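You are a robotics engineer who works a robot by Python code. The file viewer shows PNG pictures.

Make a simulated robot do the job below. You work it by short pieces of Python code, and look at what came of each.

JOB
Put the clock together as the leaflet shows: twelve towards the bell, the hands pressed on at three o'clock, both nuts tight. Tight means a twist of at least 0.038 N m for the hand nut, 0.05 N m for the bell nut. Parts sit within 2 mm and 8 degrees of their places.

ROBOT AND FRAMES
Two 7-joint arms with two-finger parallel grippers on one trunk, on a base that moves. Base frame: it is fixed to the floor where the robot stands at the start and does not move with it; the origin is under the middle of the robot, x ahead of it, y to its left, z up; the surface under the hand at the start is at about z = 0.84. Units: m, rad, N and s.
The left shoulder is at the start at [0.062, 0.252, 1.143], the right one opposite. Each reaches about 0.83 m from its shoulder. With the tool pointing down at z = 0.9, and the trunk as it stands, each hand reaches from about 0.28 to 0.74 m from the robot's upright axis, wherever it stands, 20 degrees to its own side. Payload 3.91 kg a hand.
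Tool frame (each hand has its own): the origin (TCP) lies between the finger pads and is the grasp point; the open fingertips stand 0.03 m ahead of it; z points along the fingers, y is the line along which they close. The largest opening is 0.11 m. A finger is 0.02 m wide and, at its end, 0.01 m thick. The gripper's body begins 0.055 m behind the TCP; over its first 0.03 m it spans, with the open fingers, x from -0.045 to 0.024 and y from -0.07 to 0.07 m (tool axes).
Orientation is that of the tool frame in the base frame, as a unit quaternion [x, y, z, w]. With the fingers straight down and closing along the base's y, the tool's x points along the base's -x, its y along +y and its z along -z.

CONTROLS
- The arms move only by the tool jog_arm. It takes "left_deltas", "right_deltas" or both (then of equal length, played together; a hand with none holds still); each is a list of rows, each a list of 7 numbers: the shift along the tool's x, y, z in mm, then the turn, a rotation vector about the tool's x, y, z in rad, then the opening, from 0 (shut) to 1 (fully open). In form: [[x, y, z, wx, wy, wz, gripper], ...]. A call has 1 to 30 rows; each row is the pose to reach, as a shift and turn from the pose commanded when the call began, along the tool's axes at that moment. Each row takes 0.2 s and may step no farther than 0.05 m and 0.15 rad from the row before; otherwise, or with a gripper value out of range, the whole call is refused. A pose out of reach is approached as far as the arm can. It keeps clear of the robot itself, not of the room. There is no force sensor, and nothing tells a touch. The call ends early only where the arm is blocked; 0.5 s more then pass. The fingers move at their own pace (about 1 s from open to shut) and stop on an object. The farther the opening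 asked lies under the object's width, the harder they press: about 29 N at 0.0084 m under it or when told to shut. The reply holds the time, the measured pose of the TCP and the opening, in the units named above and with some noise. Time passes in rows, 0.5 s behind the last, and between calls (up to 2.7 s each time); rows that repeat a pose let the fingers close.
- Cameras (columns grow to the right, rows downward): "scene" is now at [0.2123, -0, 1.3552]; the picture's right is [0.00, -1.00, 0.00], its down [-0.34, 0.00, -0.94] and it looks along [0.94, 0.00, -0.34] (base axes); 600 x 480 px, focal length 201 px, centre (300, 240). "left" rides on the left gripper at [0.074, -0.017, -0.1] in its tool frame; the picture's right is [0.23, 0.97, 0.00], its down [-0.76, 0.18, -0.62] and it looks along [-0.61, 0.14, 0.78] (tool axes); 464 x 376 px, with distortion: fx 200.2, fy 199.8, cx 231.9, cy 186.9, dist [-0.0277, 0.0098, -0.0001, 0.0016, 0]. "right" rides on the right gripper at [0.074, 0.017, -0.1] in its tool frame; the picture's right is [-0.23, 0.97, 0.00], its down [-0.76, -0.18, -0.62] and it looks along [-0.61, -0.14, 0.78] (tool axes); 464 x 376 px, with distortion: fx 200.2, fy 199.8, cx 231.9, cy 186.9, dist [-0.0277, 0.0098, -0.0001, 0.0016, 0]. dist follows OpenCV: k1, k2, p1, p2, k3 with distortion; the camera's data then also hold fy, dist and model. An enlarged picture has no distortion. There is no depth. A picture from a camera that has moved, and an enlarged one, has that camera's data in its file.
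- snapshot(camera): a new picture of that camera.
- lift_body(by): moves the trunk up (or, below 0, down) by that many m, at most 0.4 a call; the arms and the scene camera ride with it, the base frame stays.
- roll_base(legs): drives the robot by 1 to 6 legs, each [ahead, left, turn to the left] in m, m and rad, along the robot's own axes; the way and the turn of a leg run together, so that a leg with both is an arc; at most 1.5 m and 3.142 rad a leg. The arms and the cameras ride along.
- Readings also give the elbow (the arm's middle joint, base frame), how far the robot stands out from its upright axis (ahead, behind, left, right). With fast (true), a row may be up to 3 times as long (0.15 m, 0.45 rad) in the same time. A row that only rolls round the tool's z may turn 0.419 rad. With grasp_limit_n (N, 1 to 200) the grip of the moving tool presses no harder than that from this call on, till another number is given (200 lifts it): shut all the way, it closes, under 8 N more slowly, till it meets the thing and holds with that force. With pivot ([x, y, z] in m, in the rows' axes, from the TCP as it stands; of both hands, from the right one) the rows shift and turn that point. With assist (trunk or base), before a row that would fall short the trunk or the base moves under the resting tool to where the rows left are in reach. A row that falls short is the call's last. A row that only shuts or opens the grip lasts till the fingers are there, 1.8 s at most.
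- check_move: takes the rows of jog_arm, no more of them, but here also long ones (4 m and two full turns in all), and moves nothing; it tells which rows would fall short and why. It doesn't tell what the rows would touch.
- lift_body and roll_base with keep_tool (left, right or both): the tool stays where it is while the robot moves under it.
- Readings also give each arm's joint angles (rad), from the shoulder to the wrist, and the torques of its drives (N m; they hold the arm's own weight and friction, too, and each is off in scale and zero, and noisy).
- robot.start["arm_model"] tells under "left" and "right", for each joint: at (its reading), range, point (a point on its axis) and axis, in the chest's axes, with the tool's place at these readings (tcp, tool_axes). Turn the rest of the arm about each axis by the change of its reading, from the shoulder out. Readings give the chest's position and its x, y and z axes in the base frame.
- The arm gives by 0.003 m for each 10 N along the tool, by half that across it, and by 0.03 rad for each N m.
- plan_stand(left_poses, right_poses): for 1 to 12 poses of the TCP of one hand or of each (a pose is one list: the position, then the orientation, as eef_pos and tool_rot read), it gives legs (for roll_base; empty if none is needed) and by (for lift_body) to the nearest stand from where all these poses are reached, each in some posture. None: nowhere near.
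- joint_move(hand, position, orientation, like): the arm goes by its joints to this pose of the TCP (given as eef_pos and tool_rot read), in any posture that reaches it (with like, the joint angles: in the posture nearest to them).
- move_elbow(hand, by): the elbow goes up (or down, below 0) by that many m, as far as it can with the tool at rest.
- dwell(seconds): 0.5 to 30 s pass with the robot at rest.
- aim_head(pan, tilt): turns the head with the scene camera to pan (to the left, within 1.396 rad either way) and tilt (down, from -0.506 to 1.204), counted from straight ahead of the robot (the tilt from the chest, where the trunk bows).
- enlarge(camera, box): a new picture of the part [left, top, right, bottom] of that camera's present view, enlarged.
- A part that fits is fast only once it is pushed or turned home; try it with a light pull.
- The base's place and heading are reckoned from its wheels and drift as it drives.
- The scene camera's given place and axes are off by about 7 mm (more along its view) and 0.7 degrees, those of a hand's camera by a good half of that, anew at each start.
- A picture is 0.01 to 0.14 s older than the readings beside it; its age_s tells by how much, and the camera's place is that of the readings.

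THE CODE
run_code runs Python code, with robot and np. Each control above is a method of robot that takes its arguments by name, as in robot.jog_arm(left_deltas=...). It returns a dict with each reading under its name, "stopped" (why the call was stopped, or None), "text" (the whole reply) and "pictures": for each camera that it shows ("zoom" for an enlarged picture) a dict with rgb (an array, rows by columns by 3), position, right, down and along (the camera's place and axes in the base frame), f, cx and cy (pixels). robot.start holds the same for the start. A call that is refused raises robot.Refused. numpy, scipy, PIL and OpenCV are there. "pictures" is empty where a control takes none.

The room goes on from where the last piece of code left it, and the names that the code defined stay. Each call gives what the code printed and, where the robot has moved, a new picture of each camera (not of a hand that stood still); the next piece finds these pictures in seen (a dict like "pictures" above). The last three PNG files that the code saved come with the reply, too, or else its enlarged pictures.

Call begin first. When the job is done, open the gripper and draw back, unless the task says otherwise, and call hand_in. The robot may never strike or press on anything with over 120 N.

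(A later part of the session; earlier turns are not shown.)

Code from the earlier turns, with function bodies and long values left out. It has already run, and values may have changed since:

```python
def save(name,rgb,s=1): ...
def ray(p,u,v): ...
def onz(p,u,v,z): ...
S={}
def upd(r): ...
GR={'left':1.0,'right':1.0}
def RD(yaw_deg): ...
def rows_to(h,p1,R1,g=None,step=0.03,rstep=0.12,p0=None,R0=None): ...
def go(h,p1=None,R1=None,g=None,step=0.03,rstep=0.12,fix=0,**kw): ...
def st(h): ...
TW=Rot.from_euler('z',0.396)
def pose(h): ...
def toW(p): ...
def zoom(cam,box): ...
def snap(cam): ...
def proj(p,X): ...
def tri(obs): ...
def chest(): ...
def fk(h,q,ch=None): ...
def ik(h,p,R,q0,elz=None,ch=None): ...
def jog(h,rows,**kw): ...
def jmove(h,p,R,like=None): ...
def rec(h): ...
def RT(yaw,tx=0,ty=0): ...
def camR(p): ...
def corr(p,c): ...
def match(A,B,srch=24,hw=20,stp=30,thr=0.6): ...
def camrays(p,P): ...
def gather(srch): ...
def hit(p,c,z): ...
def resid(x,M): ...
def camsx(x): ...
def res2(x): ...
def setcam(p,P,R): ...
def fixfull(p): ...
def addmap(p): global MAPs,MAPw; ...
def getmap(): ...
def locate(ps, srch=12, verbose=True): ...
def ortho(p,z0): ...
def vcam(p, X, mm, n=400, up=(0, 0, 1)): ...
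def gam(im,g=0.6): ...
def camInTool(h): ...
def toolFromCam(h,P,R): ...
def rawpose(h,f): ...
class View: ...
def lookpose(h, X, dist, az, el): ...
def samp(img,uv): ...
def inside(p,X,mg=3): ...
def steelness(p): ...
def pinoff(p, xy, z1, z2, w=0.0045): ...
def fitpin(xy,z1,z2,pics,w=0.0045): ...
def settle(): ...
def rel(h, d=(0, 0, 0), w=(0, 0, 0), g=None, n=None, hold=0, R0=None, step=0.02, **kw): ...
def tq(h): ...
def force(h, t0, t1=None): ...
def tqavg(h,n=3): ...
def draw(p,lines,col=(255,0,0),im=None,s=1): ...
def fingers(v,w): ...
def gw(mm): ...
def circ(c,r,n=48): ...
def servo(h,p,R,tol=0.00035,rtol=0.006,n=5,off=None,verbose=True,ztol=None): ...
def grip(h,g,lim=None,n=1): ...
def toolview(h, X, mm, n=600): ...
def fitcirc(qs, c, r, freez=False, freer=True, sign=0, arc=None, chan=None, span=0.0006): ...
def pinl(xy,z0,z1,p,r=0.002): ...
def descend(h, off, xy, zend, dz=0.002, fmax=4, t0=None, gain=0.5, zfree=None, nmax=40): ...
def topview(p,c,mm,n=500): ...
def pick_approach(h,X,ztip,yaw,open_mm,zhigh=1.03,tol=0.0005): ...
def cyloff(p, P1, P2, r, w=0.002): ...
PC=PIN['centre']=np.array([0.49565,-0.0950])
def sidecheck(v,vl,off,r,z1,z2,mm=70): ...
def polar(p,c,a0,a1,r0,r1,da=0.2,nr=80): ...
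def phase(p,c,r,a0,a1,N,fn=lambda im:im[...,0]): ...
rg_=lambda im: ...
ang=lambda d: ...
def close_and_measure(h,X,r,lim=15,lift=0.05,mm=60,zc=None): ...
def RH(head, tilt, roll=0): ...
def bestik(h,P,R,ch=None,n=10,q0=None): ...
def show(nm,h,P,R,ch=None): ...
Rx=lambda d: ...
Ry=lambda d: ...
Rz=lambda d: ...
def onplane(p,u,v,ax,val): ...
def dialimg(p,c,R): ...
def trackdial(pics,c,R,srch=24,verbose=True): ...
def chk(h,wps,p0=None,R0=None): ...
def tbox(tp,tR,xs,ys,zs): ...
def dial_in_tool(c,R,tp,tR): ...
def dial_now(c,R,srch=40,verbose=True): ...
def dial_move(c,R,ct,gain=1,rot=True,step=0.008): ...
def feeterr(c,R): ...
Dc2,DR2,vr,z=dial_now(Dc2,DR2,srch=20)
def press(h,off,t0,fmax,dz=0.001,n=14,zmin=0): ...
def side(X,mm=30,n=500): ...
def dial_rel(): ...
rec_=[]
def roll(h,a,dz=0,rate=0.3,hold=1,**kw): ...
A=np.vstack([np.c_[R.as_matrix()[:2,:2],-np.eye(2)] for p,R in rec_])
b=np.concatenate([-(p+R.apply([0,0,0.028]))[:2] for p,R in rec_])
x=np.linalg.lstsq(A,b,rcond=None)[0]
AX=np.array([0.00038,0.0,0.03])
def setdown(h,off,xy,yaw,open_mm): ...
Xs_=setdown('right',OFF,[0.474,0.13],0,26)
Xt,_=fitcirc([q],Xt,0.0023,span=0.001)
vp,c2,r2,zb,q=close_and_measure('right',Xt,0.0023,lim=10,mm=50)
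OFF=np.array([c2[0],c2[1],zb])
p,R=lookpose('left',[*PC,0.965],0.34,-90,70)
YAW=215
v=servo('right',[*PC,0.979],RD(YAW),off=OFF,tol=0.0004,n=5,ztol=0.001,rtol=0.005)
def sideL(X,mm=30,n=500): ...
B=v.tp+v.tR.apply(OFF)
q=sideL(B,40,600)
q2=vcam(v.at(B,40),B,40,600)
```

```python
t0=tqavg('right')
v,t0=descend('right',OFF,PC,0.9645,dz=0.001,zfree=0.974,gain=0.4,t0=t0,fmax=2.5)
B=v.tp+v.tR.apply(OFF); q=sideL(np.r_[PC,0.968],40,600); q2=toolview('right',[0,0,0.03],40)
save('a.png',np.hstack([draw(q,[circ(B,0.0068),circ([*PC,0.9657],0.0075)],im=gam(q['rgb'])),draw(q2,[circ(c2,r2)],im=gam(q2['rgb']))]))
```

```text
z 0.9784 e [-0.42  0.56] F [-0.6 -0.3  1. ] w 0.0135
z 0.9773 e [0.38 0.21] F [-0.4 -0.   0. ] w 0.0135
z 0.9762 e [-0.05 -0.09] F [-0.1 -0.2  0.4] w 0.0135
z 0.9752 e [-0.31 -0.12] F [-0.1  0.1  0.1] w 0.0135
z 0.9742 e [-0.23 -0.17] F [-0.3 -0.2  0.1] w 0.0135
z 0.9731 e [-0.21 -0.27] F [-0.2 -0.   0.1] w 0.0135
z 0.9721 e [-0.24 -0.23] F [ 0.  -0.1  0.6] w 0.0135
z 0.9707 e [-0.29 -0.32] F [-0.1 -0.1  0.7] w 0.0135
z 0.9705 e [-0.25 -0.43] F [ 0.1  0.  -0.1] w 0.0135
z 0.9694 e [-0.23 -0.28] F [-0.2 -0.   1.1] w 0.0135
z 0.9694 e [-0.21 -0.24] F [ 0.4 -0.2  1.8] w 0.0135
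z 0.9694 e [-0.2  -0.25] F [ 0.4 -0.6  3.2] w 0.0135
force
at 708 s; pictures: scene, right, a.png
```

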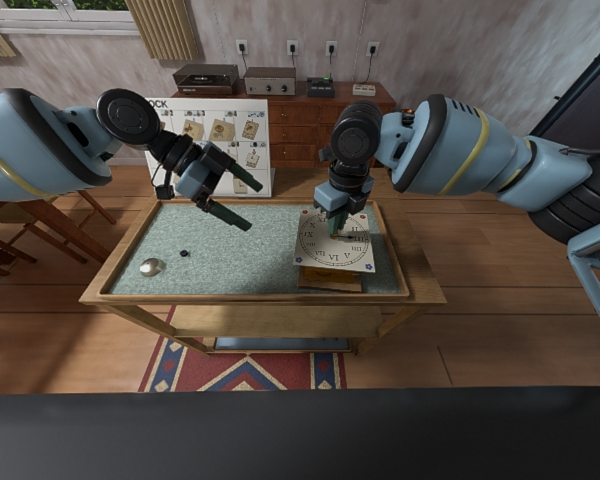

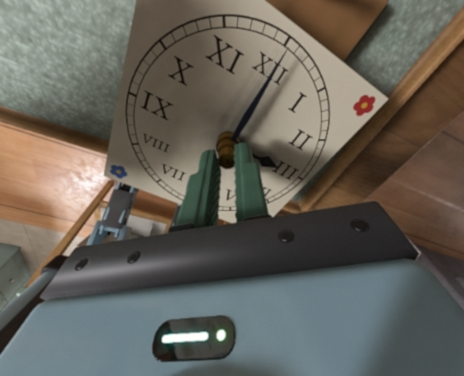

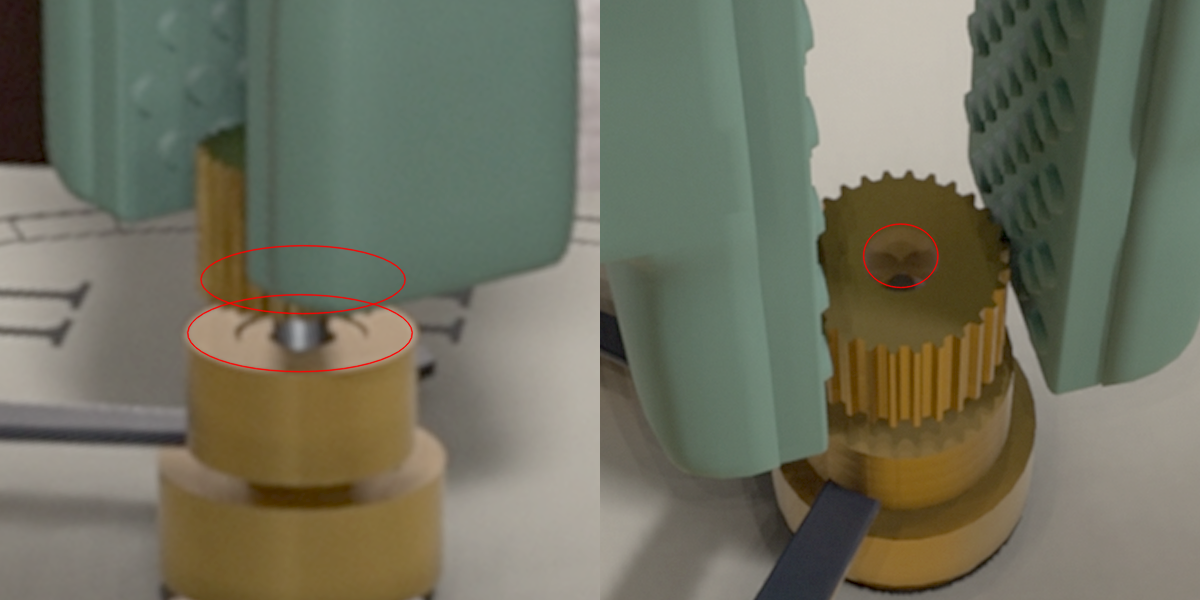

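```python
def knurl(h,c,r,N=None,arcs=((-40,40),)):
    q=toolview(h,[c[0],c[1],c[2]],r*2000*2.2,500); out=[]
    for a0,a1 in arcs:
        im,a=polar(q,c,a0,a1,r-0.00012,r+0.00012,nr=5); g=np.log(im.astype(float).mean(2)+5).mean(0); g=g-np.polyval(np.polyfit(a,g,3),a); g*=np.hanning(len(g))
        if N is None: print([(n,round(abs((g*np.exp(1j*n*a)).sum()),1)) for n in range(22,40,2)])
        else: out.append(np.degrees(np.angle((g*np.exp(1j*N*a)).sum()))/N)
    return np.array(out),q
knurl('right',c2,0.0066,arcs=((-45,45),(135,225)))
PIV=[float(OFF[0]-0.00038),float(OFF[1]+0.00004),0.0]
def screw(h,off,xy,t0,steps,deg,dz=0,N=30,r=0.0066,cK=None,ft=3):
    for i in range(steps):
        roll(h,np.radians(deg),dz=dz,rate=0.2,pivot=PIV); v=View(h,verbose=False); B=v.tp+v.tR.apply(off); F=force(h,t0)
        ph,q=knurl(h,cK,r,N,arcs=((150,210),))
        print('q7 %.2f z %.5f'%(S[h+'_joint angles'][6],B[2]),'e',((B[:2]-xy)*1000).round(2),'F',F.round(1),'t7',tq(h)[6],'knurl',ph.round(1))
    return v,q
v,q=screw('right',OFF,PC,t0,4,45,cK=c2)
save('a.png',gam(q['rgb']))
```

```text
[(22, np.float64(0.5)), (24, np.float64(5.3)), (26, np.float64(10.7)), (28, np.float64(14.4)), (30, np.float64(14.5)), (32, np.float64(10.6)), (34, np.float64(4.9)), (36, np.float64(0.5)), (38, np.float64(2.0))]
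[(22, np.float64(7.9)), (24, np.float64(19.2)), (26, np.float64(26.5)), (28, np.float64(24.7)), (30, np.float64(15.1)), (32, np.float64(4.5)), (34, np.float64(1.5)), (36, np.float64(2.2)), (38, np.float64(1.4))]
q7 -1.74 z 0.96866 e [ 0.1 -0. ] F [-1.5 -0.7  4.2] t7 0.07 knurl [1.5]
q7 -0.95 z 0.96841 e [ 0.07 -0.11] F [-2.  -0.5  3. ] t7 0.11 knurl [-4.2]
q7 -0.16 z 0.96858 e [ 0.14 -0.06] F [-1.9  0.1  2.2] t7 0.04 knurl [1.6]
q7 0.62 z 0.96798 e [-0.   -0.07] F [ 0.  -0.3  2.4] t7 0.06 knurl [-0.2]
at 713 s; pictures: scene, right, a.png
```

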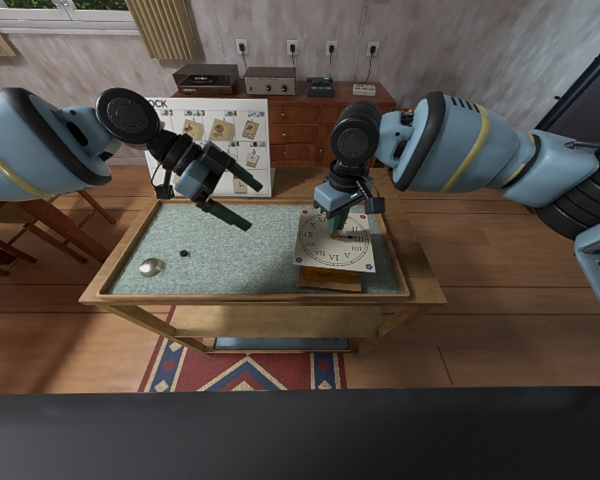

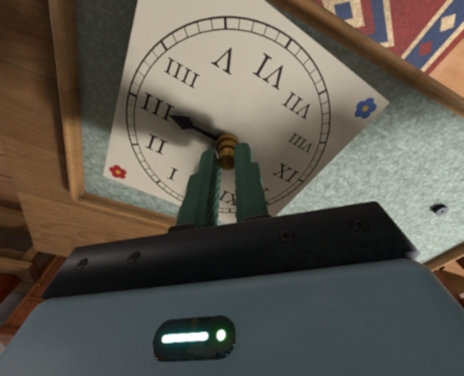

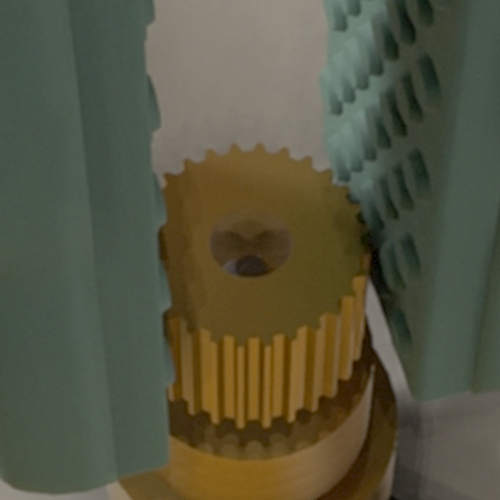

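```python
ims=[]
for i in range(5):
    ph,q=knurl('right',c2,0.0066,28,arcs=((150,210),(-30,30))); ims.append(gam(q['rgb'])[100:460,110:400]); print(ph.round(1),tq('right')[6])
    if i<4: roll('right',np.radians(4),pivot=PIV)
qs=sideL(np.r_[PC,0.968],30,500)
save('a.png',np.hstack(ims)); save('b.png',gam(qs['rgb']))
```

```text
[3.  2.5] 0.06
[1.7 2.6] 0.13
[0.7 2.6] 0.1
[2.8 2.5] 0.01
[2.6 2.2] 0.11
at 715 s; pictures: scene, right, a.png, b.png
```

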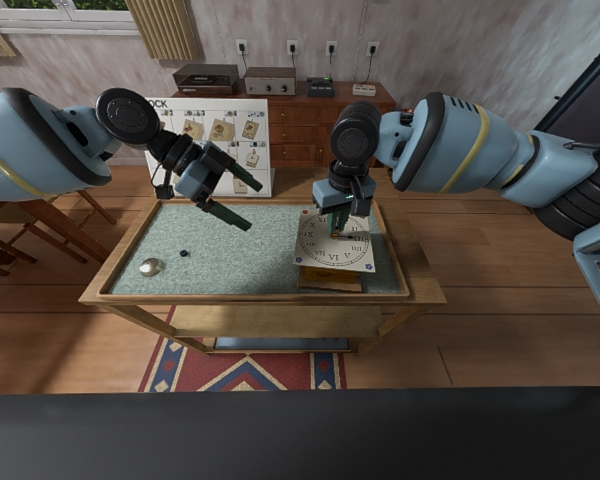

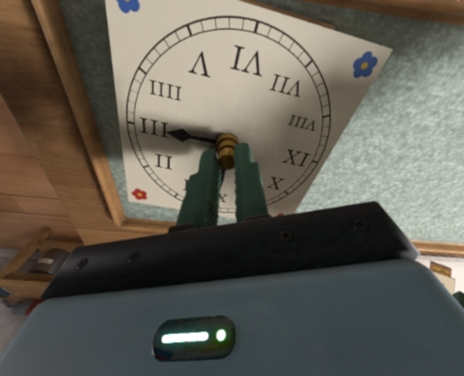

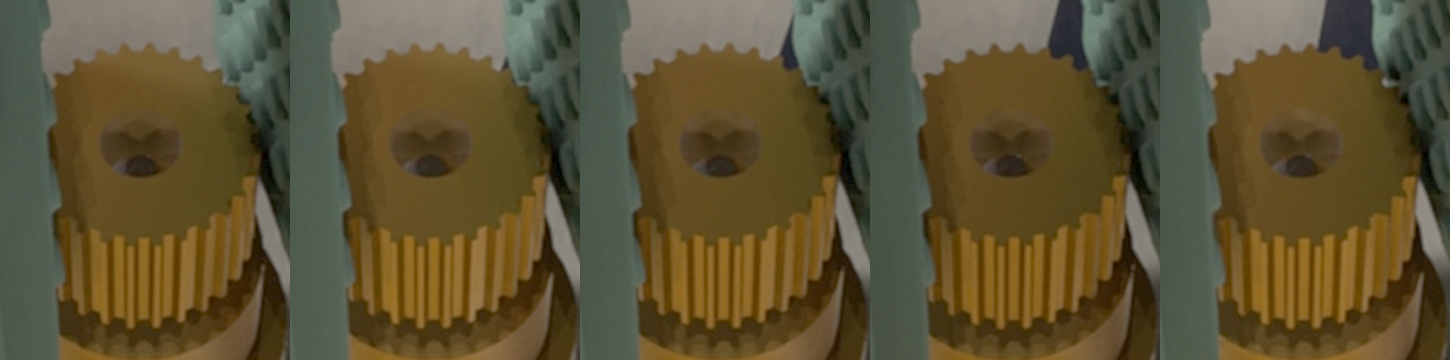

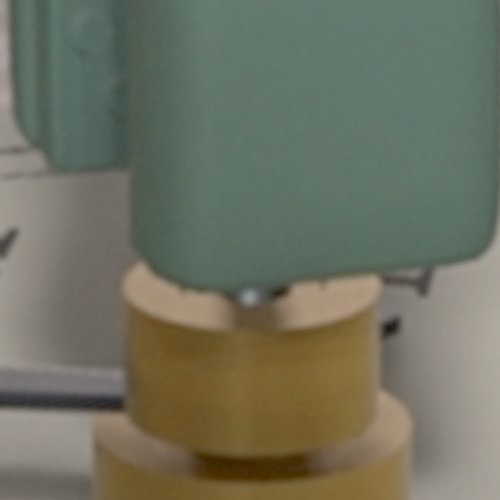

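```python
def screw(h,off,xy,t0,steps,deg,dz=0,N=28,r=0.0066,cK=None):
    for i in range(steps):
        roll(h,np.radians(deg),dz=dz,rate=0.2,pivot=PIV); v=View(h,verbose=False); B=v.tp+v.tR.apply(off); F=force(h,t0)
        ph,q=knurl(h,cK,r,N,arcs=((-30,30),))
        print('q7 %.2f z %.5f'%(S[h+'_joint angles'][6],B[2]),'e',((B[:2]-xy)*1000).round(2),'F',F.round(1),'t7',tq(h)[6],'knurl',ph.round(1))
    return v,q
v,q=screw('right',OFF,PC,t0,3,35,dz=0.0002,cK=c2)
qs=sideL(np.r_[PC,0.968],30,500)
save('a.png',np.hstack([gam(q['rgb']),gam(qs['rgb'])]))
```

```text
q7 1.51 z 0.96769 e [ 0.14 -0.13] F [ 0.2 -0.2  1.7] t7 0.04 knurl [2.4]
q7 2.12 z 0.96779 e [ 0.12 -0.1 ] F [-0.7 -0.4  3. ] t7 0.09 knurl [2.7]
q7 2.74 z 0.96754 e [-0.06  0.07] F [-0.4 -0.4  2.8] t7 0.11 knurl [2.8]
at 719 s; pictures: scene, right, a.png
```

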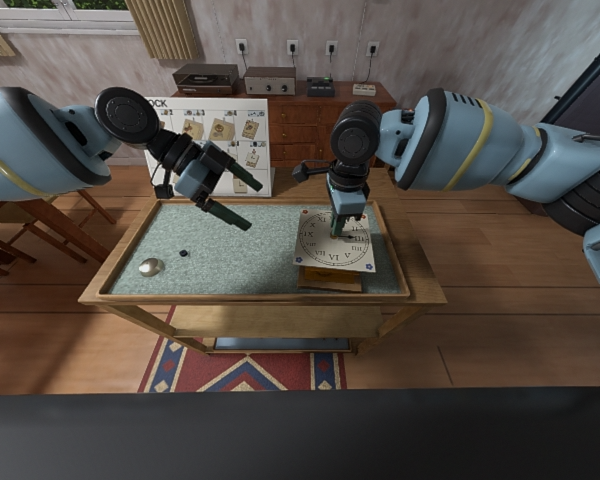

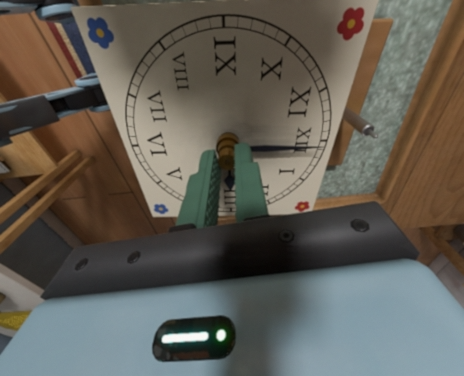

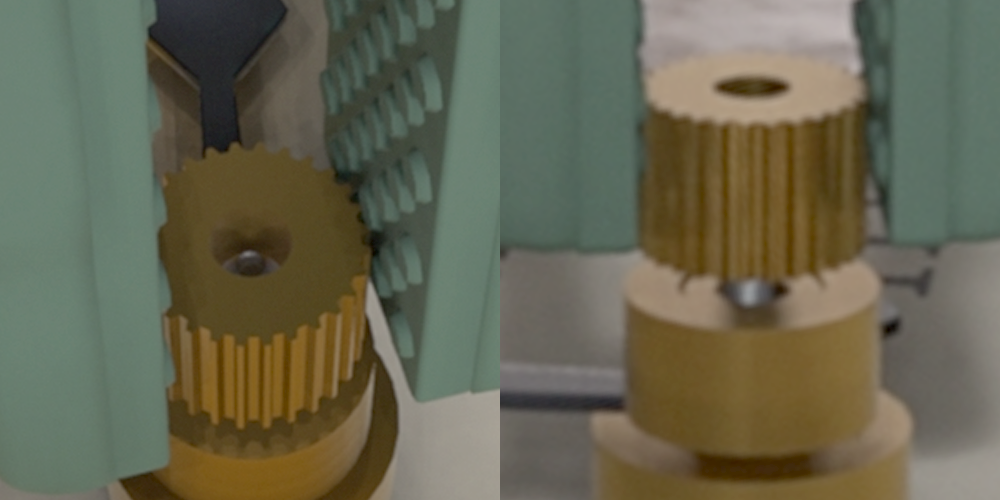

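```python
def nutheight(xy,zb_guess,r=0.0066,H=0.0097):
    q=sideL(np.r_[xy,zb_guess+0.003],r*4500,500); return q
def rewind(h,xy,ztip,open_mm,lim,q7=-2.75):
    rel(h,[0,0,0.001],hold=0); grip(h,gw(open_mm),n=2)
    a=q7-S[h+'_joint angles'][6]; roll(h,a/2,rate=0.35,hold=0); roll(h,a/2,rate=0.35)
    el=TW.apply(S[h+'_elbow'])[2]
    if el<1.16: upd(robot.move_elbow(hand=h,by=float(1.2-el)))
    R=pose(h)[1]; xt=R.apply([-1,0,0]); R=RD(ang(xt))
    v=servo(h,[*xy,ztip],R,off=AX,tol=0.0004,ztol=0.0006,n=5,rtol=0.007,verbose=False); t0=tqavg(h)
    print('regrip err',((v.tp+v.tR.apply(AX)-np.r_[xy,ztip])*1000).round(2),'elbow',el.round(3))
    grip(h,0,lim); settle(); return t0,View(h,verbose=False)
t0,v=rewind('right',PC,0.9712,23,10)
cN=v.tR.inv().apply(np.r_[PC,0.9783]-v.tp); q=toolview('right',cN,30); cN,_=fitcirc([q],cN,0.00237,span=0.0008)
OFF=np.array([cN[0],cN[1],cN[2]+0.0097]); PIV=[0.0,0.0,0.0]
v,q=screw('right',OFF,PC,t0,7,44.5,dz=0.0002,cK=cN)
qs=sideL(np.r_[PC,0.968],30,500)
save('a.png',np.hstack([gam(q['rgb']),gam(qs['rgb'])]))
```

```text
width 0.0234
regrip err [-0.36 -0.18  0.15] elbow 1.173
width 0.0137
circle [ 0.5   0.1  22.57] r 2.39 res 0.023
q7 -1.97 z 0.96849 e [0.06 0.08] F [-0.4  0.2  0.7] t7 0.05 knurl [-4.8]
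q7 -1.20 z 0.96851 e [ 0.08 -0.03] F [-0.1  0.7  0.5] t7 0.1 knurl [-5.1]
q7 -0.42 z 0.96851 e [0.05 0.06] F [0.3 0.4 0.7] t7 0.05 knurl [0.9]
q7 0.35 z 0.96827 e [ 0.12 -0.03] F [ 0.6  0.3 -0.3] t7 -0.01 knurl [-4.7]
q7 1.13 z 0.96819 e [ 0.13 -0.1 ] F [-0.   0.   2.2] t7 0.05 knurl [-4.8]
q7 1.90 z 0.96814 e [ 0.05 -0.2 ] F [-0.3 -0.2  2.5] t7 0.08 knurl [-4.8]
q7 2.68 z 0.96814 e [0.15 0.02] F [ 0.3 -0.   2.5] t7 0.06 knurl [-4.3]
at 736 s; pictures: scene, right, a.png
```

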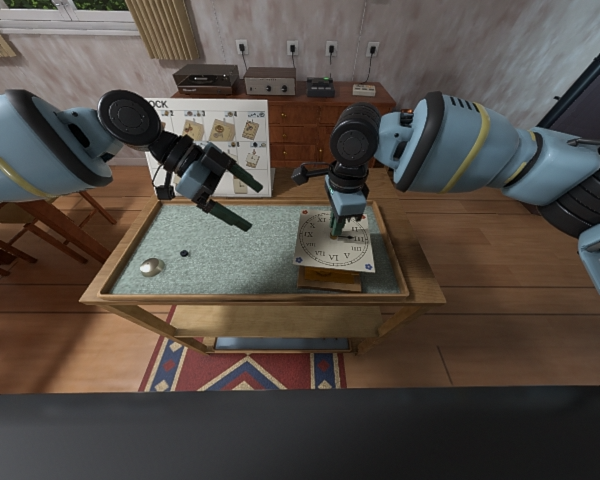

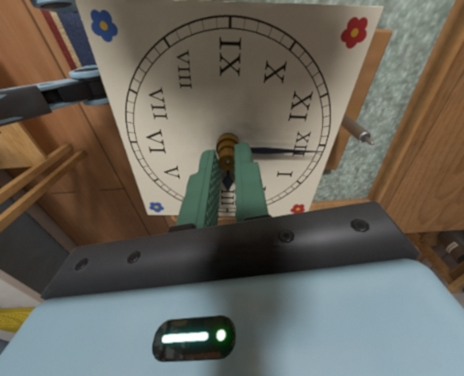

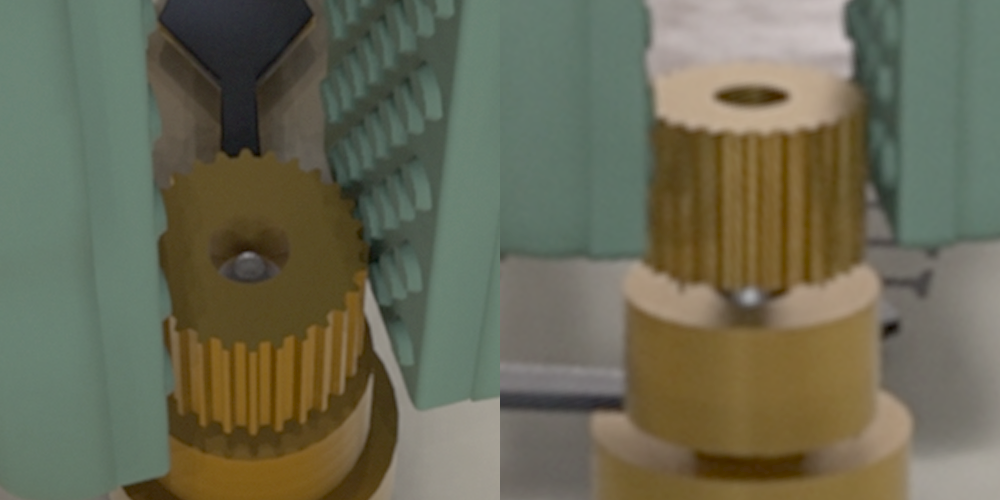

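```python
ims=[]; ztop=0.9777
for k in range(3):
    t0,v=rewind('right',PC,ztop-0.0097+0.0028,23,10)
    cN=v.tR.inv().apply(np.r_[PC,ztop]-v.tp); q=toolview('right',cN,30); cN,_=fitcirc([q],cN,0.00237,span=0.0008)
    OFF=np.array([cN[0],cN[1],cN[2]+0.0097])
    v,q=screw('right',OFF,PC,t0,5,62.3,dz=0.00018,cK=cN); ztop-=0.0006
    ims.append(gam(sideL(np.r_[PC,0.968],30,500)['rgb']))
save('a.png',np.hstack(ims))
```

```text
width 0.0234
regrip err [ 0.03 -0.03 -0.13] elbow 1.17
width 0.0135
circle [ 0.64  0.11 22.74] r 2.39 res 0.020
q7 -1.66 z 0.96789 e [0.09 0.07] F [ 0.8  0.1 -0.8] t7 0.07 knurl [-2.]
q7 -0.57 z 0.96768 e [0.01 0.06] F [-0.3 -0.4  0.3] t7 0.08 knurl [3.5]
q7 0.51 z 0.96767 e [ 0.03 -0.07] F [ 0.  -0.4  0. ] t7 0.05 knurl [-2.4]
q7 1.60 z 0.96775 e [ 0.04 -0.1 ] F [ 0.3  0.  -0.4] t7 0.1 knurl [-3.1]
q7 2.69 z 0.96778 e [ 0.04 -0.03] F [-0.4  0.1  0.1] t7 0.11 knurl [-3.3]
width 0.0227
regrip err [0.12 0.02 0.15] elbow 1.169
width 0.0135
circle [ 0.31  0.1  23.33] r 2.38 res 0.015
q7 -1.66 z 0.96728 e [0.17 0.02] F [ 0.1  0.5 -0.2] t7 0.1 knurl [-0.6]
q7 -0.57 z 0.96712 e [-0.04 -0.03] F [-0.1  0.1  0.8] t7 0.07 knurl [5.1]
q7 0.52 z 0.96694 e [0.26 0.02] F [-2.9  0.8 -0.5] t7 0.12 knurl [-3.1]
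q7 1.61 z 0.96694 e [ 0.46 -0.24] F [-0.2  0.5 -0.7] t7 0.07 knurl [6.]
q7 2.69 z 0.96707 e [ 0.05 -0.57] F [-2.8 -0.2  0.4] t7 0.0 knurl [4.9]
width 0.0235
regrip err [0.44 0.69 0.04] elbow 1.173
width 0.0134
circle [ 0.02  0.13 22.45] r 2.38 res 0.034
q7 -1.67 z 0.96675 e [0.22 0.03] F [-0.6 -0.1 -2. ] t7 -0.07 knurl [-3.7]
q7 -0.58 z 0.96674 e [ 0.04 -0.01] F [-1.4 -2.7 -2.1] t7 0.1 knurl [1.9]
q7 0.51 z 0.96783 e [0.56 0.37] F [-2.9 -0.9 -0.1] t7 0.1 knurl [1.]
q7 1.59 z 0.96789 e [ 1.12 -0.43] F [-0.8 -0.8  2.3] t7 0.05 knurl [1.]
q7 2.68 z 0.96705 e [ 0.37 -1.1 ] F [-0.6  0.5  0.1] t7 0.14 knurl [4.4]
at 789 s; pictures: scene, a.png
```

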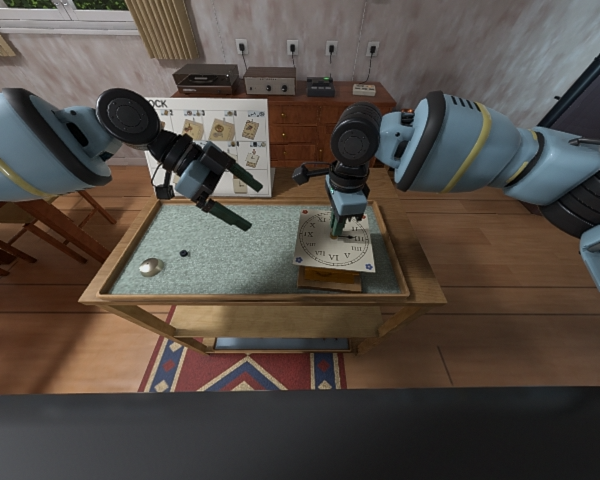

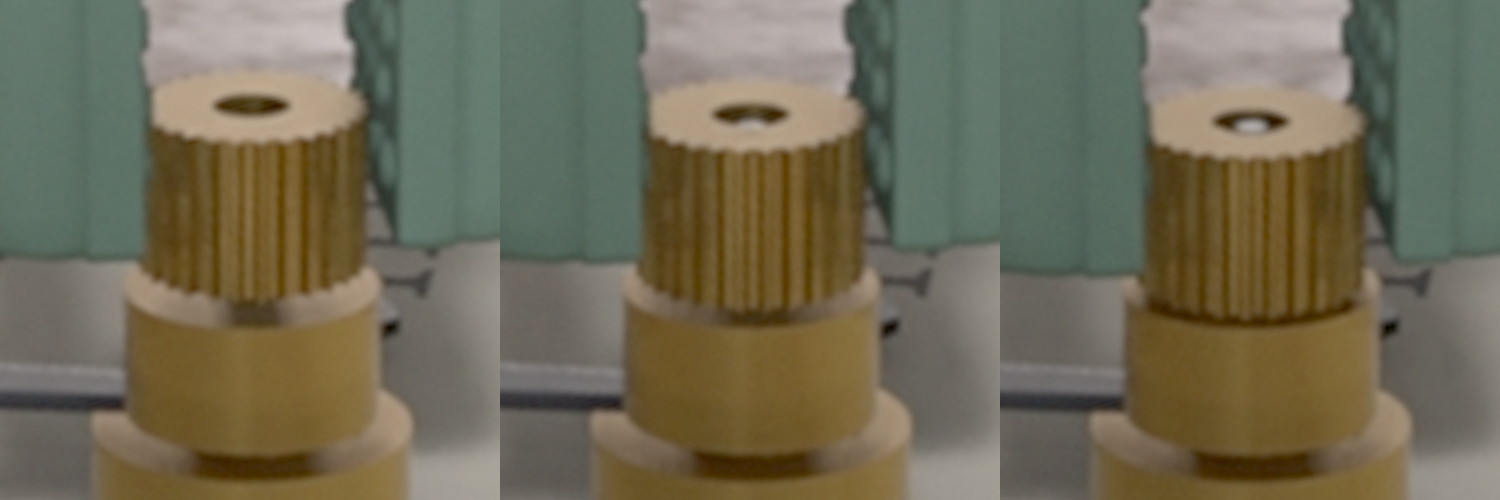

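```python
import io,contextlib
def quiet(f,*a,**k):
    with contextlib.redirect_stdout(io.StringIO()): return f(*a,**k)
def knurl2(h,c,r,N=28,fn=lambda im:(im[...,0]-im[...,2])/(im[...,0]+im[...,2]+5),arc=(150,210),rb=0.00237):
    q=toolview(h,c,r*2000*2.2,500); c,_=quiet(fitcirc,[q],c,rb,span=0.0008,freer=False)
    im,a=polar(q,c,*arc,r-0.0003,r+0.0003,nr=9); g=fn(im.astype(float)).mean(0); g=g-np.polyval(np.polyfit(a,g,2),a); g*=np.hanning(len(g))
    f=(g*np.exp(1j*N*a)).sum(); return np.degrees(np.angle(f))/N,abs(f),c,q
def t7(h,n=12):
    o=[tq(h)[6]]
    for i in range(n-1): settle(); o.append(tq(h)[6])
    return np.mean(o)
def screw2(h,xy,t0,steps,deg,c,r=0.0066,dz=0,nt=8,rb=0.00237,**kw):
    for i in range(steps):
        roll(h,np.radians(deg),dz=dz,rate=0.12); F=force(h,t0); ph,am,c,q=knurl2(h,c,r,rb=rb,**kw)
        print('q7 %.2f'%S[h+'_joint angles'][6],'c',(c[:2]*1000).round(2),'F',F.round(1),'t7 %.3f'%t7(h,nt),'knurl %.1f (%.1f)'%(ph,am))
    return c,q
ztop=0.9759
t0,v=rewind('right',PC,ztop-0.0097+0.0028,23,12)
cN=v.tR.inv().apply(np.r_[PC,ztop]-v.tp); print(knurl2('right',cN,0.0066)[:3],t7('right'))
cN,q=screw2('right',PC,t0,9,20,cN,dz=0.00005)
save('a.png',np.hstack([gam(q['rgb']),gam(sideL(np.r_[PC,0.968],30,500)['rgb'])]))
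```

```text
width 0.0233
regrip err [-0.2  -0.19 -0.16] elbow 1.167
width 0.0131
(np.float64(-1.602560696010953), np.float64(14.396074925069874), array([0.0007, 0.    , 0.023 ])) 0.07
q7 -2.40 c [0.15 0.05] F [-2.1  0.8 -0.1] t7 0.040 knurl -5.9 (12.0)
q7 -2.05 c [-0.11  0.02] F [2.2 2.6 1.5] t7 0.066 knurl -0.2 (8.8)
q7 -1.70 c [0.08 0.03] F [-0.6  0.2  0.6] t7 0.106 knurl -1.8 (9.8)
q7 -1.36 c [-0.15  0.12] F [-0.1  0.4  0.5] t7 0.060 knurl 5.0 (10.8)
q7 -1.00 c [ 0.25 -0.  ] F [-0.   0.5  0.4] t7 0.076 knurl -2.7 (8.9)
q7 -0.65 c [-0.17  0.04] F [-0.   0.5  1.7] t7 0.059 knurl 3.5 (6.3)
q7 -0.30 c [0.24 0.06] F [ 0.8  1.2 -0.5] t7 0.086 knurl -3.8 (6.2)
q7 0.04 c [ 0.14 -0.01] F [-0.1  0.7  0.9] t7 0.041 knurl 2.0 (9.8)
q7 0.39 c [-0.01 -0.06] F [-0.7  0.1  0.8] t7 0.058 knurl -5.1 (10.9)
at 845 s; pictures: scene, right, a.png
```

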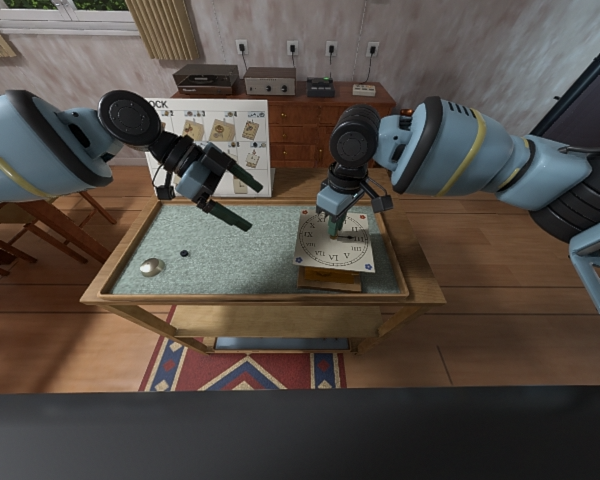

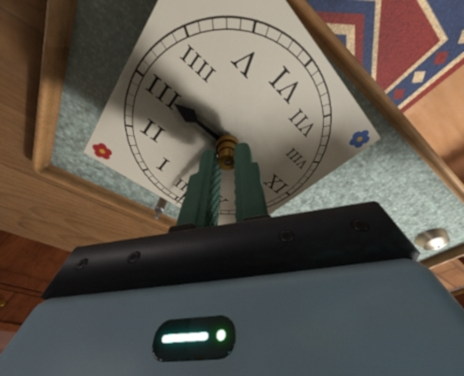

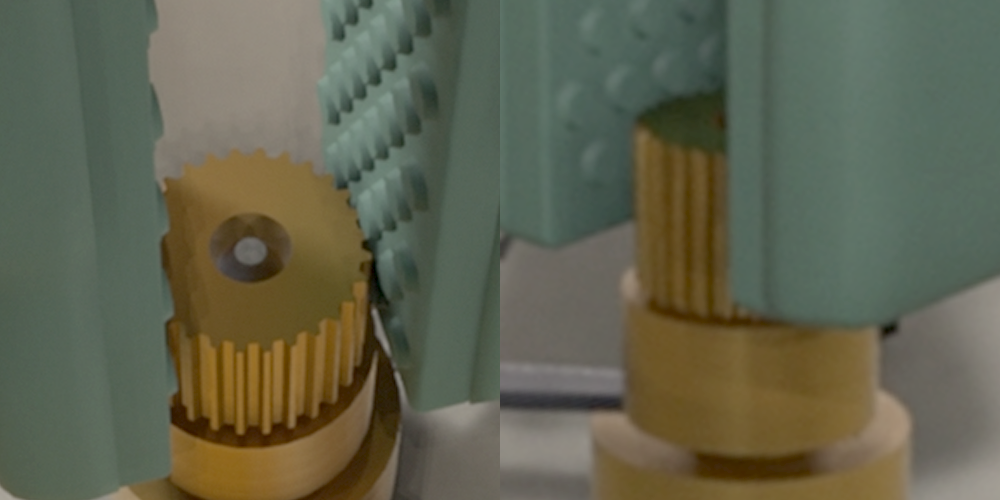

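```python
def tighten(h,c,r,lim,steps,deg=4,N=28,rb=0.00237,**kw):
    grip(h,0,lim,n=3); P=360/N; ph0,am,c,q=knurl2(h,c,r,N,rb=rb,**kw); tot=0; o=[]
    for i in range(steps):
        roll(h,np.radians(deg),rate=0.08,hold=0); t=tq(h)[6]; ph,am,c,q=knurl2(h,c,r,N,rb=rb,**kw)
        d=(ph-ph0+deg/2+P/2)%P-P/2-deg/2; ph0=ph; tot+=deg+d; o.append(t)
        print('q7 %.3f nut turned %.1f of %.0f (sum %.1f) amp %.1f c'%(S[h+'_joint angles'][6],deg+d,deg,tot,am),(c[:2]*1000).round(2),'t7',t)
    print('mean t7 %.3f'%np.mean(o)); return c,q
cN,q=tighten('right',cN,0.0066,18,9)
save('a.png',gam(q['rgb']))
```

```text
width 0.0129
q7 0.461 nut turned 0.4 of 4 (sum 0.4) amp 12.2 c [ 0.06 -0.06] t7 0.19
q7 0.524 nut turned 0.1 of 4 (sum 0.5) amp 12.4 c [ 0.09 -0.07] t7 0.18
q7 0.597 nut turned 0.1 of 4 (sum 0.6) amp 13.5 c [ 0.09 -0.06] t7 0.2
q7 0.668 nut turned -0.5 of 4 (sum 0.1) amp 14.0 c [ 0.01 -0.06] t7 0.16
q7 0.740 nut turned 0.4 of 4 (sum 0.5) amp 15.0 c [-0.04 -0.05] t7 0.15
q7 0.805 nut turned 0.1 of 4 (sum 0.6) amp 15.8 c [-0.1  -0.06] t7 0.14
q7 0.874 nut turned -0.2 of 4 (sum 0.4) amp 16.5 c [-0.14 -0.06] t7 0.17
q7 0.948 nut turned -0.3 of 4 (sum 0.1) amp 15.8 c [-0.14 -0.08] t7 0.2
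q7 1.019 nut turned -0.1 of 4 (sum 0.0) amp 16.8 c [-0.18 -0.07] t7 0.19
mean t7 0.176
at 850 s; pictures: scene, right, a.png
```

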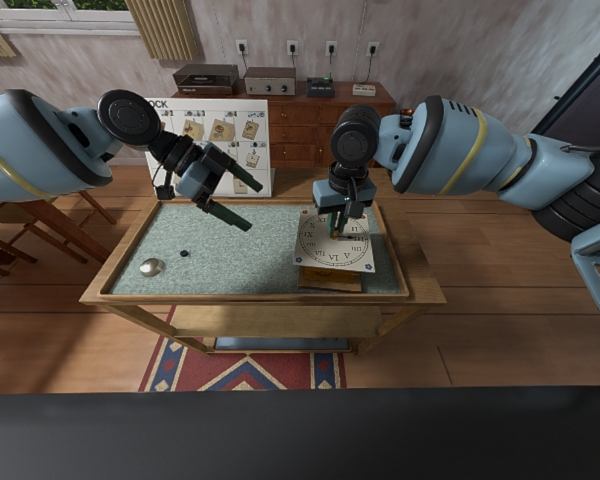

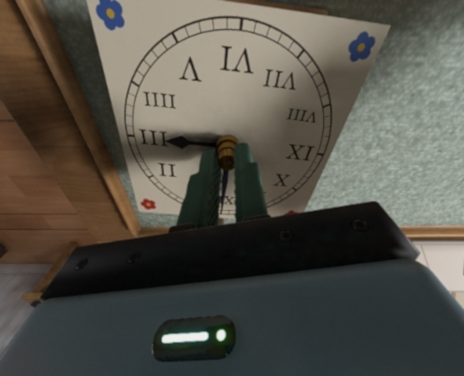

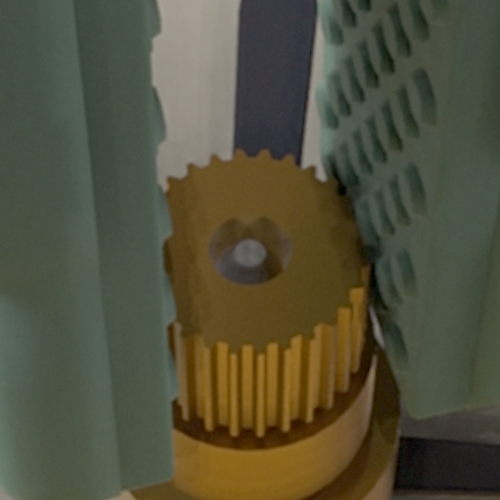

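```python
def t7steps(h,n=10,deg=4):
    o=[]
    for i in range(n): roll(h,np.radians(deg),rate=0.08,hold=0); o.append(tq(h)[6])
    return np.array(o)
a=t7steps('right',10); print('gripped',a,a.mean())
grip('right',gw(23),n=3); b=t7steps('right',14); print('free',b,b.mean())
q=sideL(np.r_[PC,0.966],36,600); save('a.png',draw(q,[circ([*PC,0.9657],0.0075)],im=gam(q['rgb'])))
```

```text
gripped [0.12 0.17 0.13 0.22 0.24 0.2  0.15 0.14 0.18 0.18] 0.173
width 0.0231
free [0.09 0.07 0.1  0.03 0.1  0.08 0.08 0.04 0.08 0.1  0.04 0.06 0.07 0.09] 0.0735714285714286
at 864 s; pictures: scene, right, a.png
```

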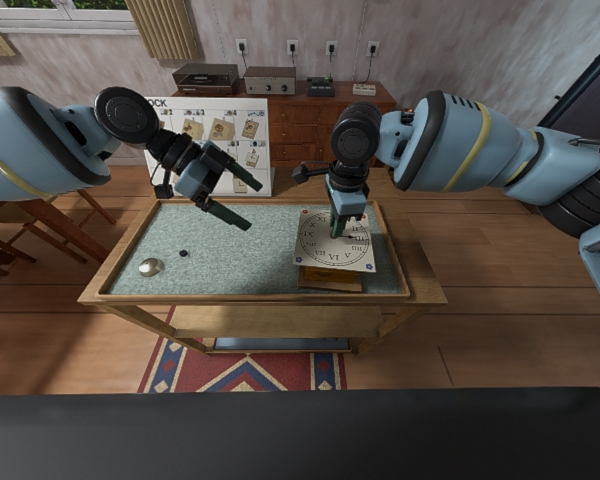

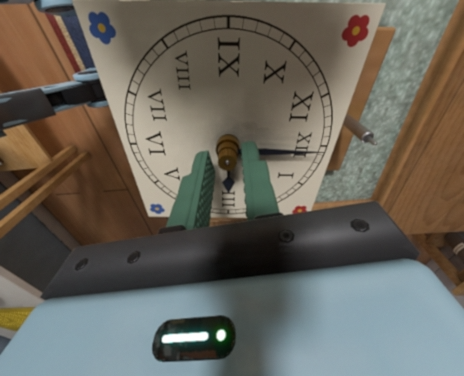

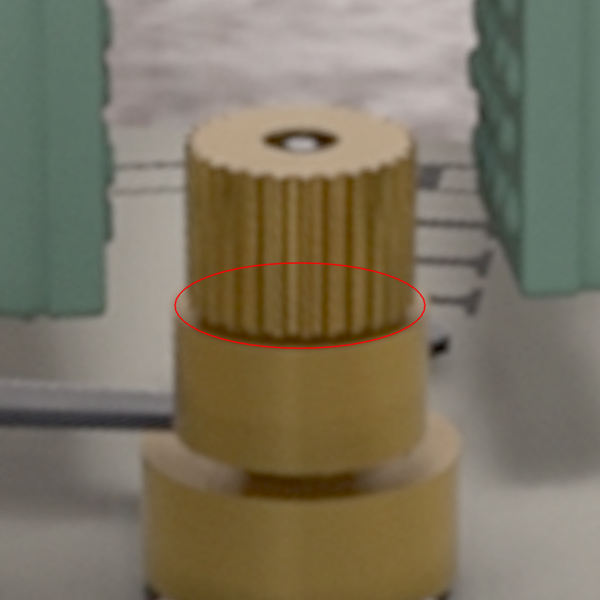

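```python
rel('right',[0,0,0.03],step=0.008); rel('right',[0,0,0.06]); r=go('right',[0.53,-0.1,1.07],RD(-7),g=1); settle()
v=View('right'); z=v.at([*PC,0.95],200); Dc3,DR3=trackdial([z],Dc2,DR2)
ims=[topview(z,[*PC,0.954],200,600)]
BP=np.array([0.6208,-0.1099]); bv=[]
r=go('left',[0.48,0.28,1.06],RD(-30))
for az,el in((-50,40),(50,45)):
    p,R=lookpose('right',[*BP,0.935],0.25,az,el); print(p); r=go('right',p,R); settle(); v=View('right'); bv.append(vcam(v.at([*BP,0.93],50),[*BP,0.93],50,600))
save('a.png',np.hstack([ims[0]]+[draw(q,pinl(BP,0.93,0.9434,q)+[circ([*BP,0.93],0.005)],im=gam(q['rgb'])) for q in bv]))
```

```text
loc n=437 res=0.30 corr [-0.73  1.05  0.04  2.58  0.92 -1.04]
dial n=17 res=0.011 c [ 0.4961 -0.0951  0.9469] XII -7.09 normal [0.0012 0.0004 1.    ]
[ 0.5766 -0.0669  1.047 ]
  loc n=209 res=0.27 corr [-0.58  1.01 -0.78 -1.21  1.69 -2.4 ]
[ 0.58   -0.1682  1.0413]
  loc n=570 res=0.39 corr [-1.35  3.29  0.22 -0.49 -0.48 -0.09]
at 879 s; pictures: scene, right, left, a.png
```

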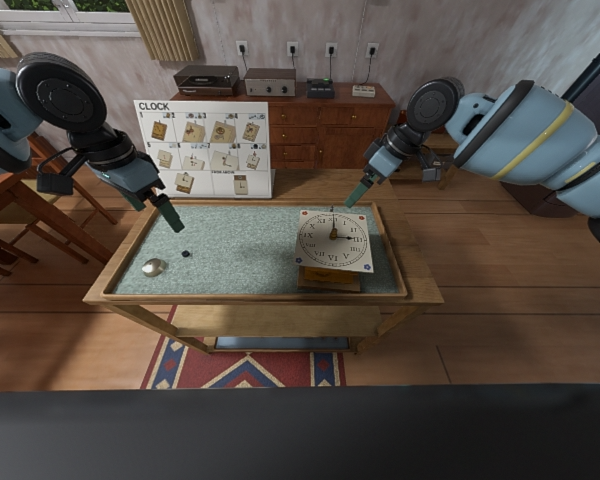

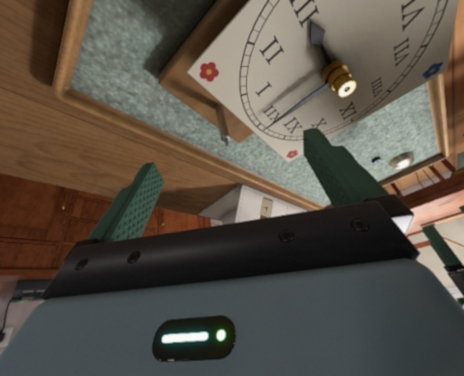

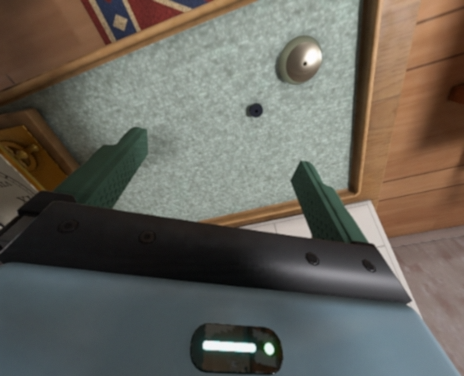

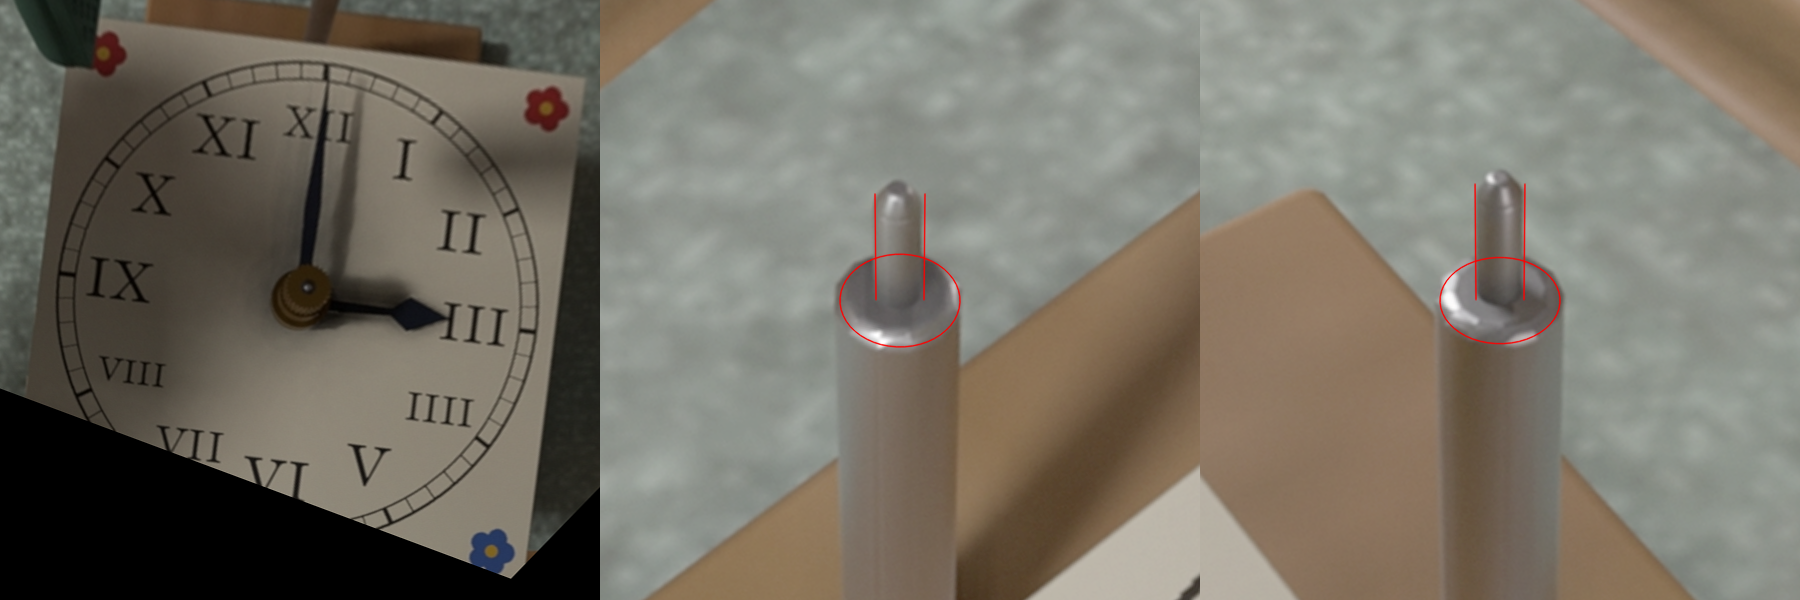

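```python
BP=np.array([0.6209,-0.10975])
r=go('right',[0.5,-0.28,1.07],RD(0))
XB=np.array([0.47065,0.38375,0.8706])
def pick_bell(h,X,yaw,tipoff,ztip):
    go(h,[X[0],X[1],0.98],RD(yaw),g=gw(72)); go(h,[X[0],X[1],0.915],RD(yaw)); settle()
    v=View(h); q=vcam(v.at(X,60),X,60,600); X,_=fitcirc([q],X,0.0021,span=0.001)
    v=servo(h,[*X[:2],0.872],RD(yaw),off=tipoff,tol=0.001,ztol=0.002,n=3,rtol=0.004); t0=tqavg(h)
    v,_=descend(h,tipoff,X[:2],ztip+0.002,dz=0.006,t0=t0,gain=0.7,fmax=3)
    v=servo(h,[*X[:2],ztip],RD(yaw),off=tipoff,tol=0.0005,ztol=0.0004,n=5,rtol=0.007); print(force(h,t0))
    return X,v
XB,v=pick_bell('left',XB,0,np.array([0.0002,-0.001,0.03]),0.8491)
grip('left',0,10); settle(); v=View('left'); q=vcam(v.at(XB,80),XB,80,600)
save('a.png',draw(q,[circ(XB,0.0021),circ([*XB[:2],0.848],0.0273)],im=gam(q['rgb'])))
```

```text
loc n=284 res=0.50 corr [ 1.44 -3.19  0.98 -0.87  1.38  0.55]
circle [470.78 383.73 870.6 ] r 2.33 res 0.015
servo left tcp [0.4711 0.3843 0.9024] 
 [[ -0.77   3.78 -13.88   0.84   5.8    0.6 ]
 [ -0.1   -0.63   0.49  -4.01  -0.48   0.48]
 [ -0.14   0.3   -0.38  -3.55  -0.01   0.11]]
z 0.8669 e [0.07 0.49] F [-0.8 -0.2  0.4] w 0.0722
z 0.8607 e [ 0.13 -0.42] F [-0.6 -0.2  0.6] w 0.0722
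z 0.8549 e [ 0.23 -0.35] F [-0.5  0.2  0.7] w 0.0722
z 0.8511 e [ 0.2  -0.38] F [-0.7 -0.2  0.9] w 0.0722
servo left tcp [0.4712 0.3842 0.8789] 
 [[-0.2   0.38 -1.96 -3.69 -0.64  0.36]
 [-0.25  0.4   0.16 -3.3  -0.07  0.13]]
[-0.1388 -0.0174  0.3356]
width 0.0564
  loc n=140 res=0.58 corr [ 0.69 -2.54  1.9   0.69 -0.25  0.3 ]
at 891 s; pictures: scene, right, left, a.png
```

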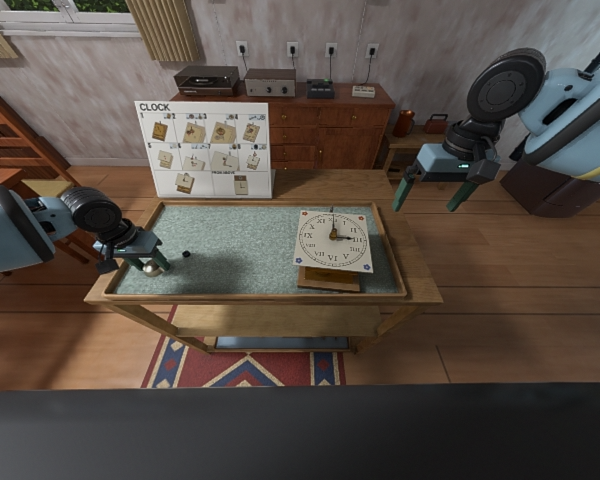

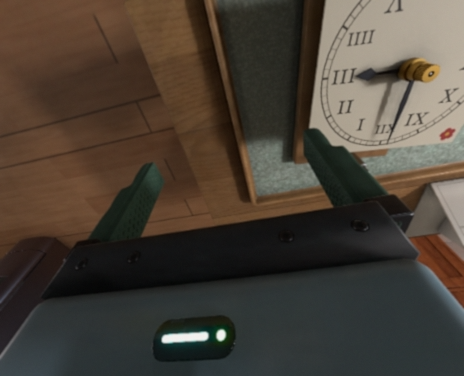

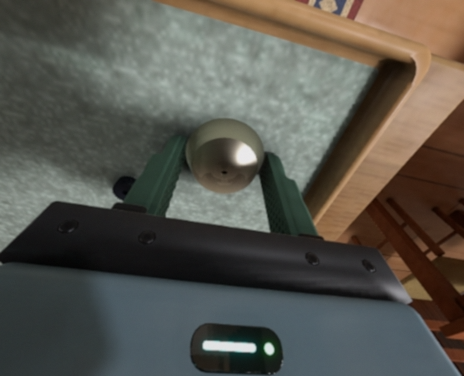

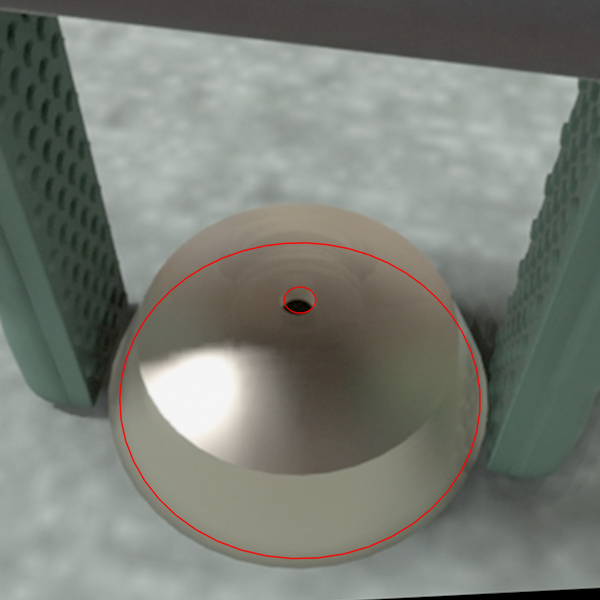

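```python
cB=v.tR.inv().apply(XB-v.tp); zb=v.tp[2]-0.848
def bellcheck(h,cB,zb):
    q=toolview(h,[0,0,0.018],80,600); c,r_=fitcirc([q],cB,0.0023,span=0.0012,freer=False); c2_,_=fitcirc([q],[c[0],c[1],zb],0.0288,arc=(-60,60),span=0.0012,freer=False)
    print('width',S[h+'_gripper_width']); return c,c2_,draw(q,[circ(c,0.0023),circ(c2_,0.0288)],im=gam(q['rgb']))
_,_,im0=bellcheck('left',cB,zb)
rel('left',[0,0,0.005],step=0.0015,hold=2); upd(robot.dwell(seconds=2)); _,_,im1=bellcheck('left',cB,zb)
save('a.png',np.hstack([im0,im1]))
```

```text
circle [-0.29 -0.93  8.13] r 2.30 res 0.026
circle [-0.38 -0.97 30.74] r 28.80 res 0.021
width 0.0564
circle [-0.28 -0.89  8.13] r 2.30 res 0.030
circle [-0.01 -0.98 30.74] r 28.80 res 0.018
width 0.0564
at 894 s; pictures: scene, left, a.png
```

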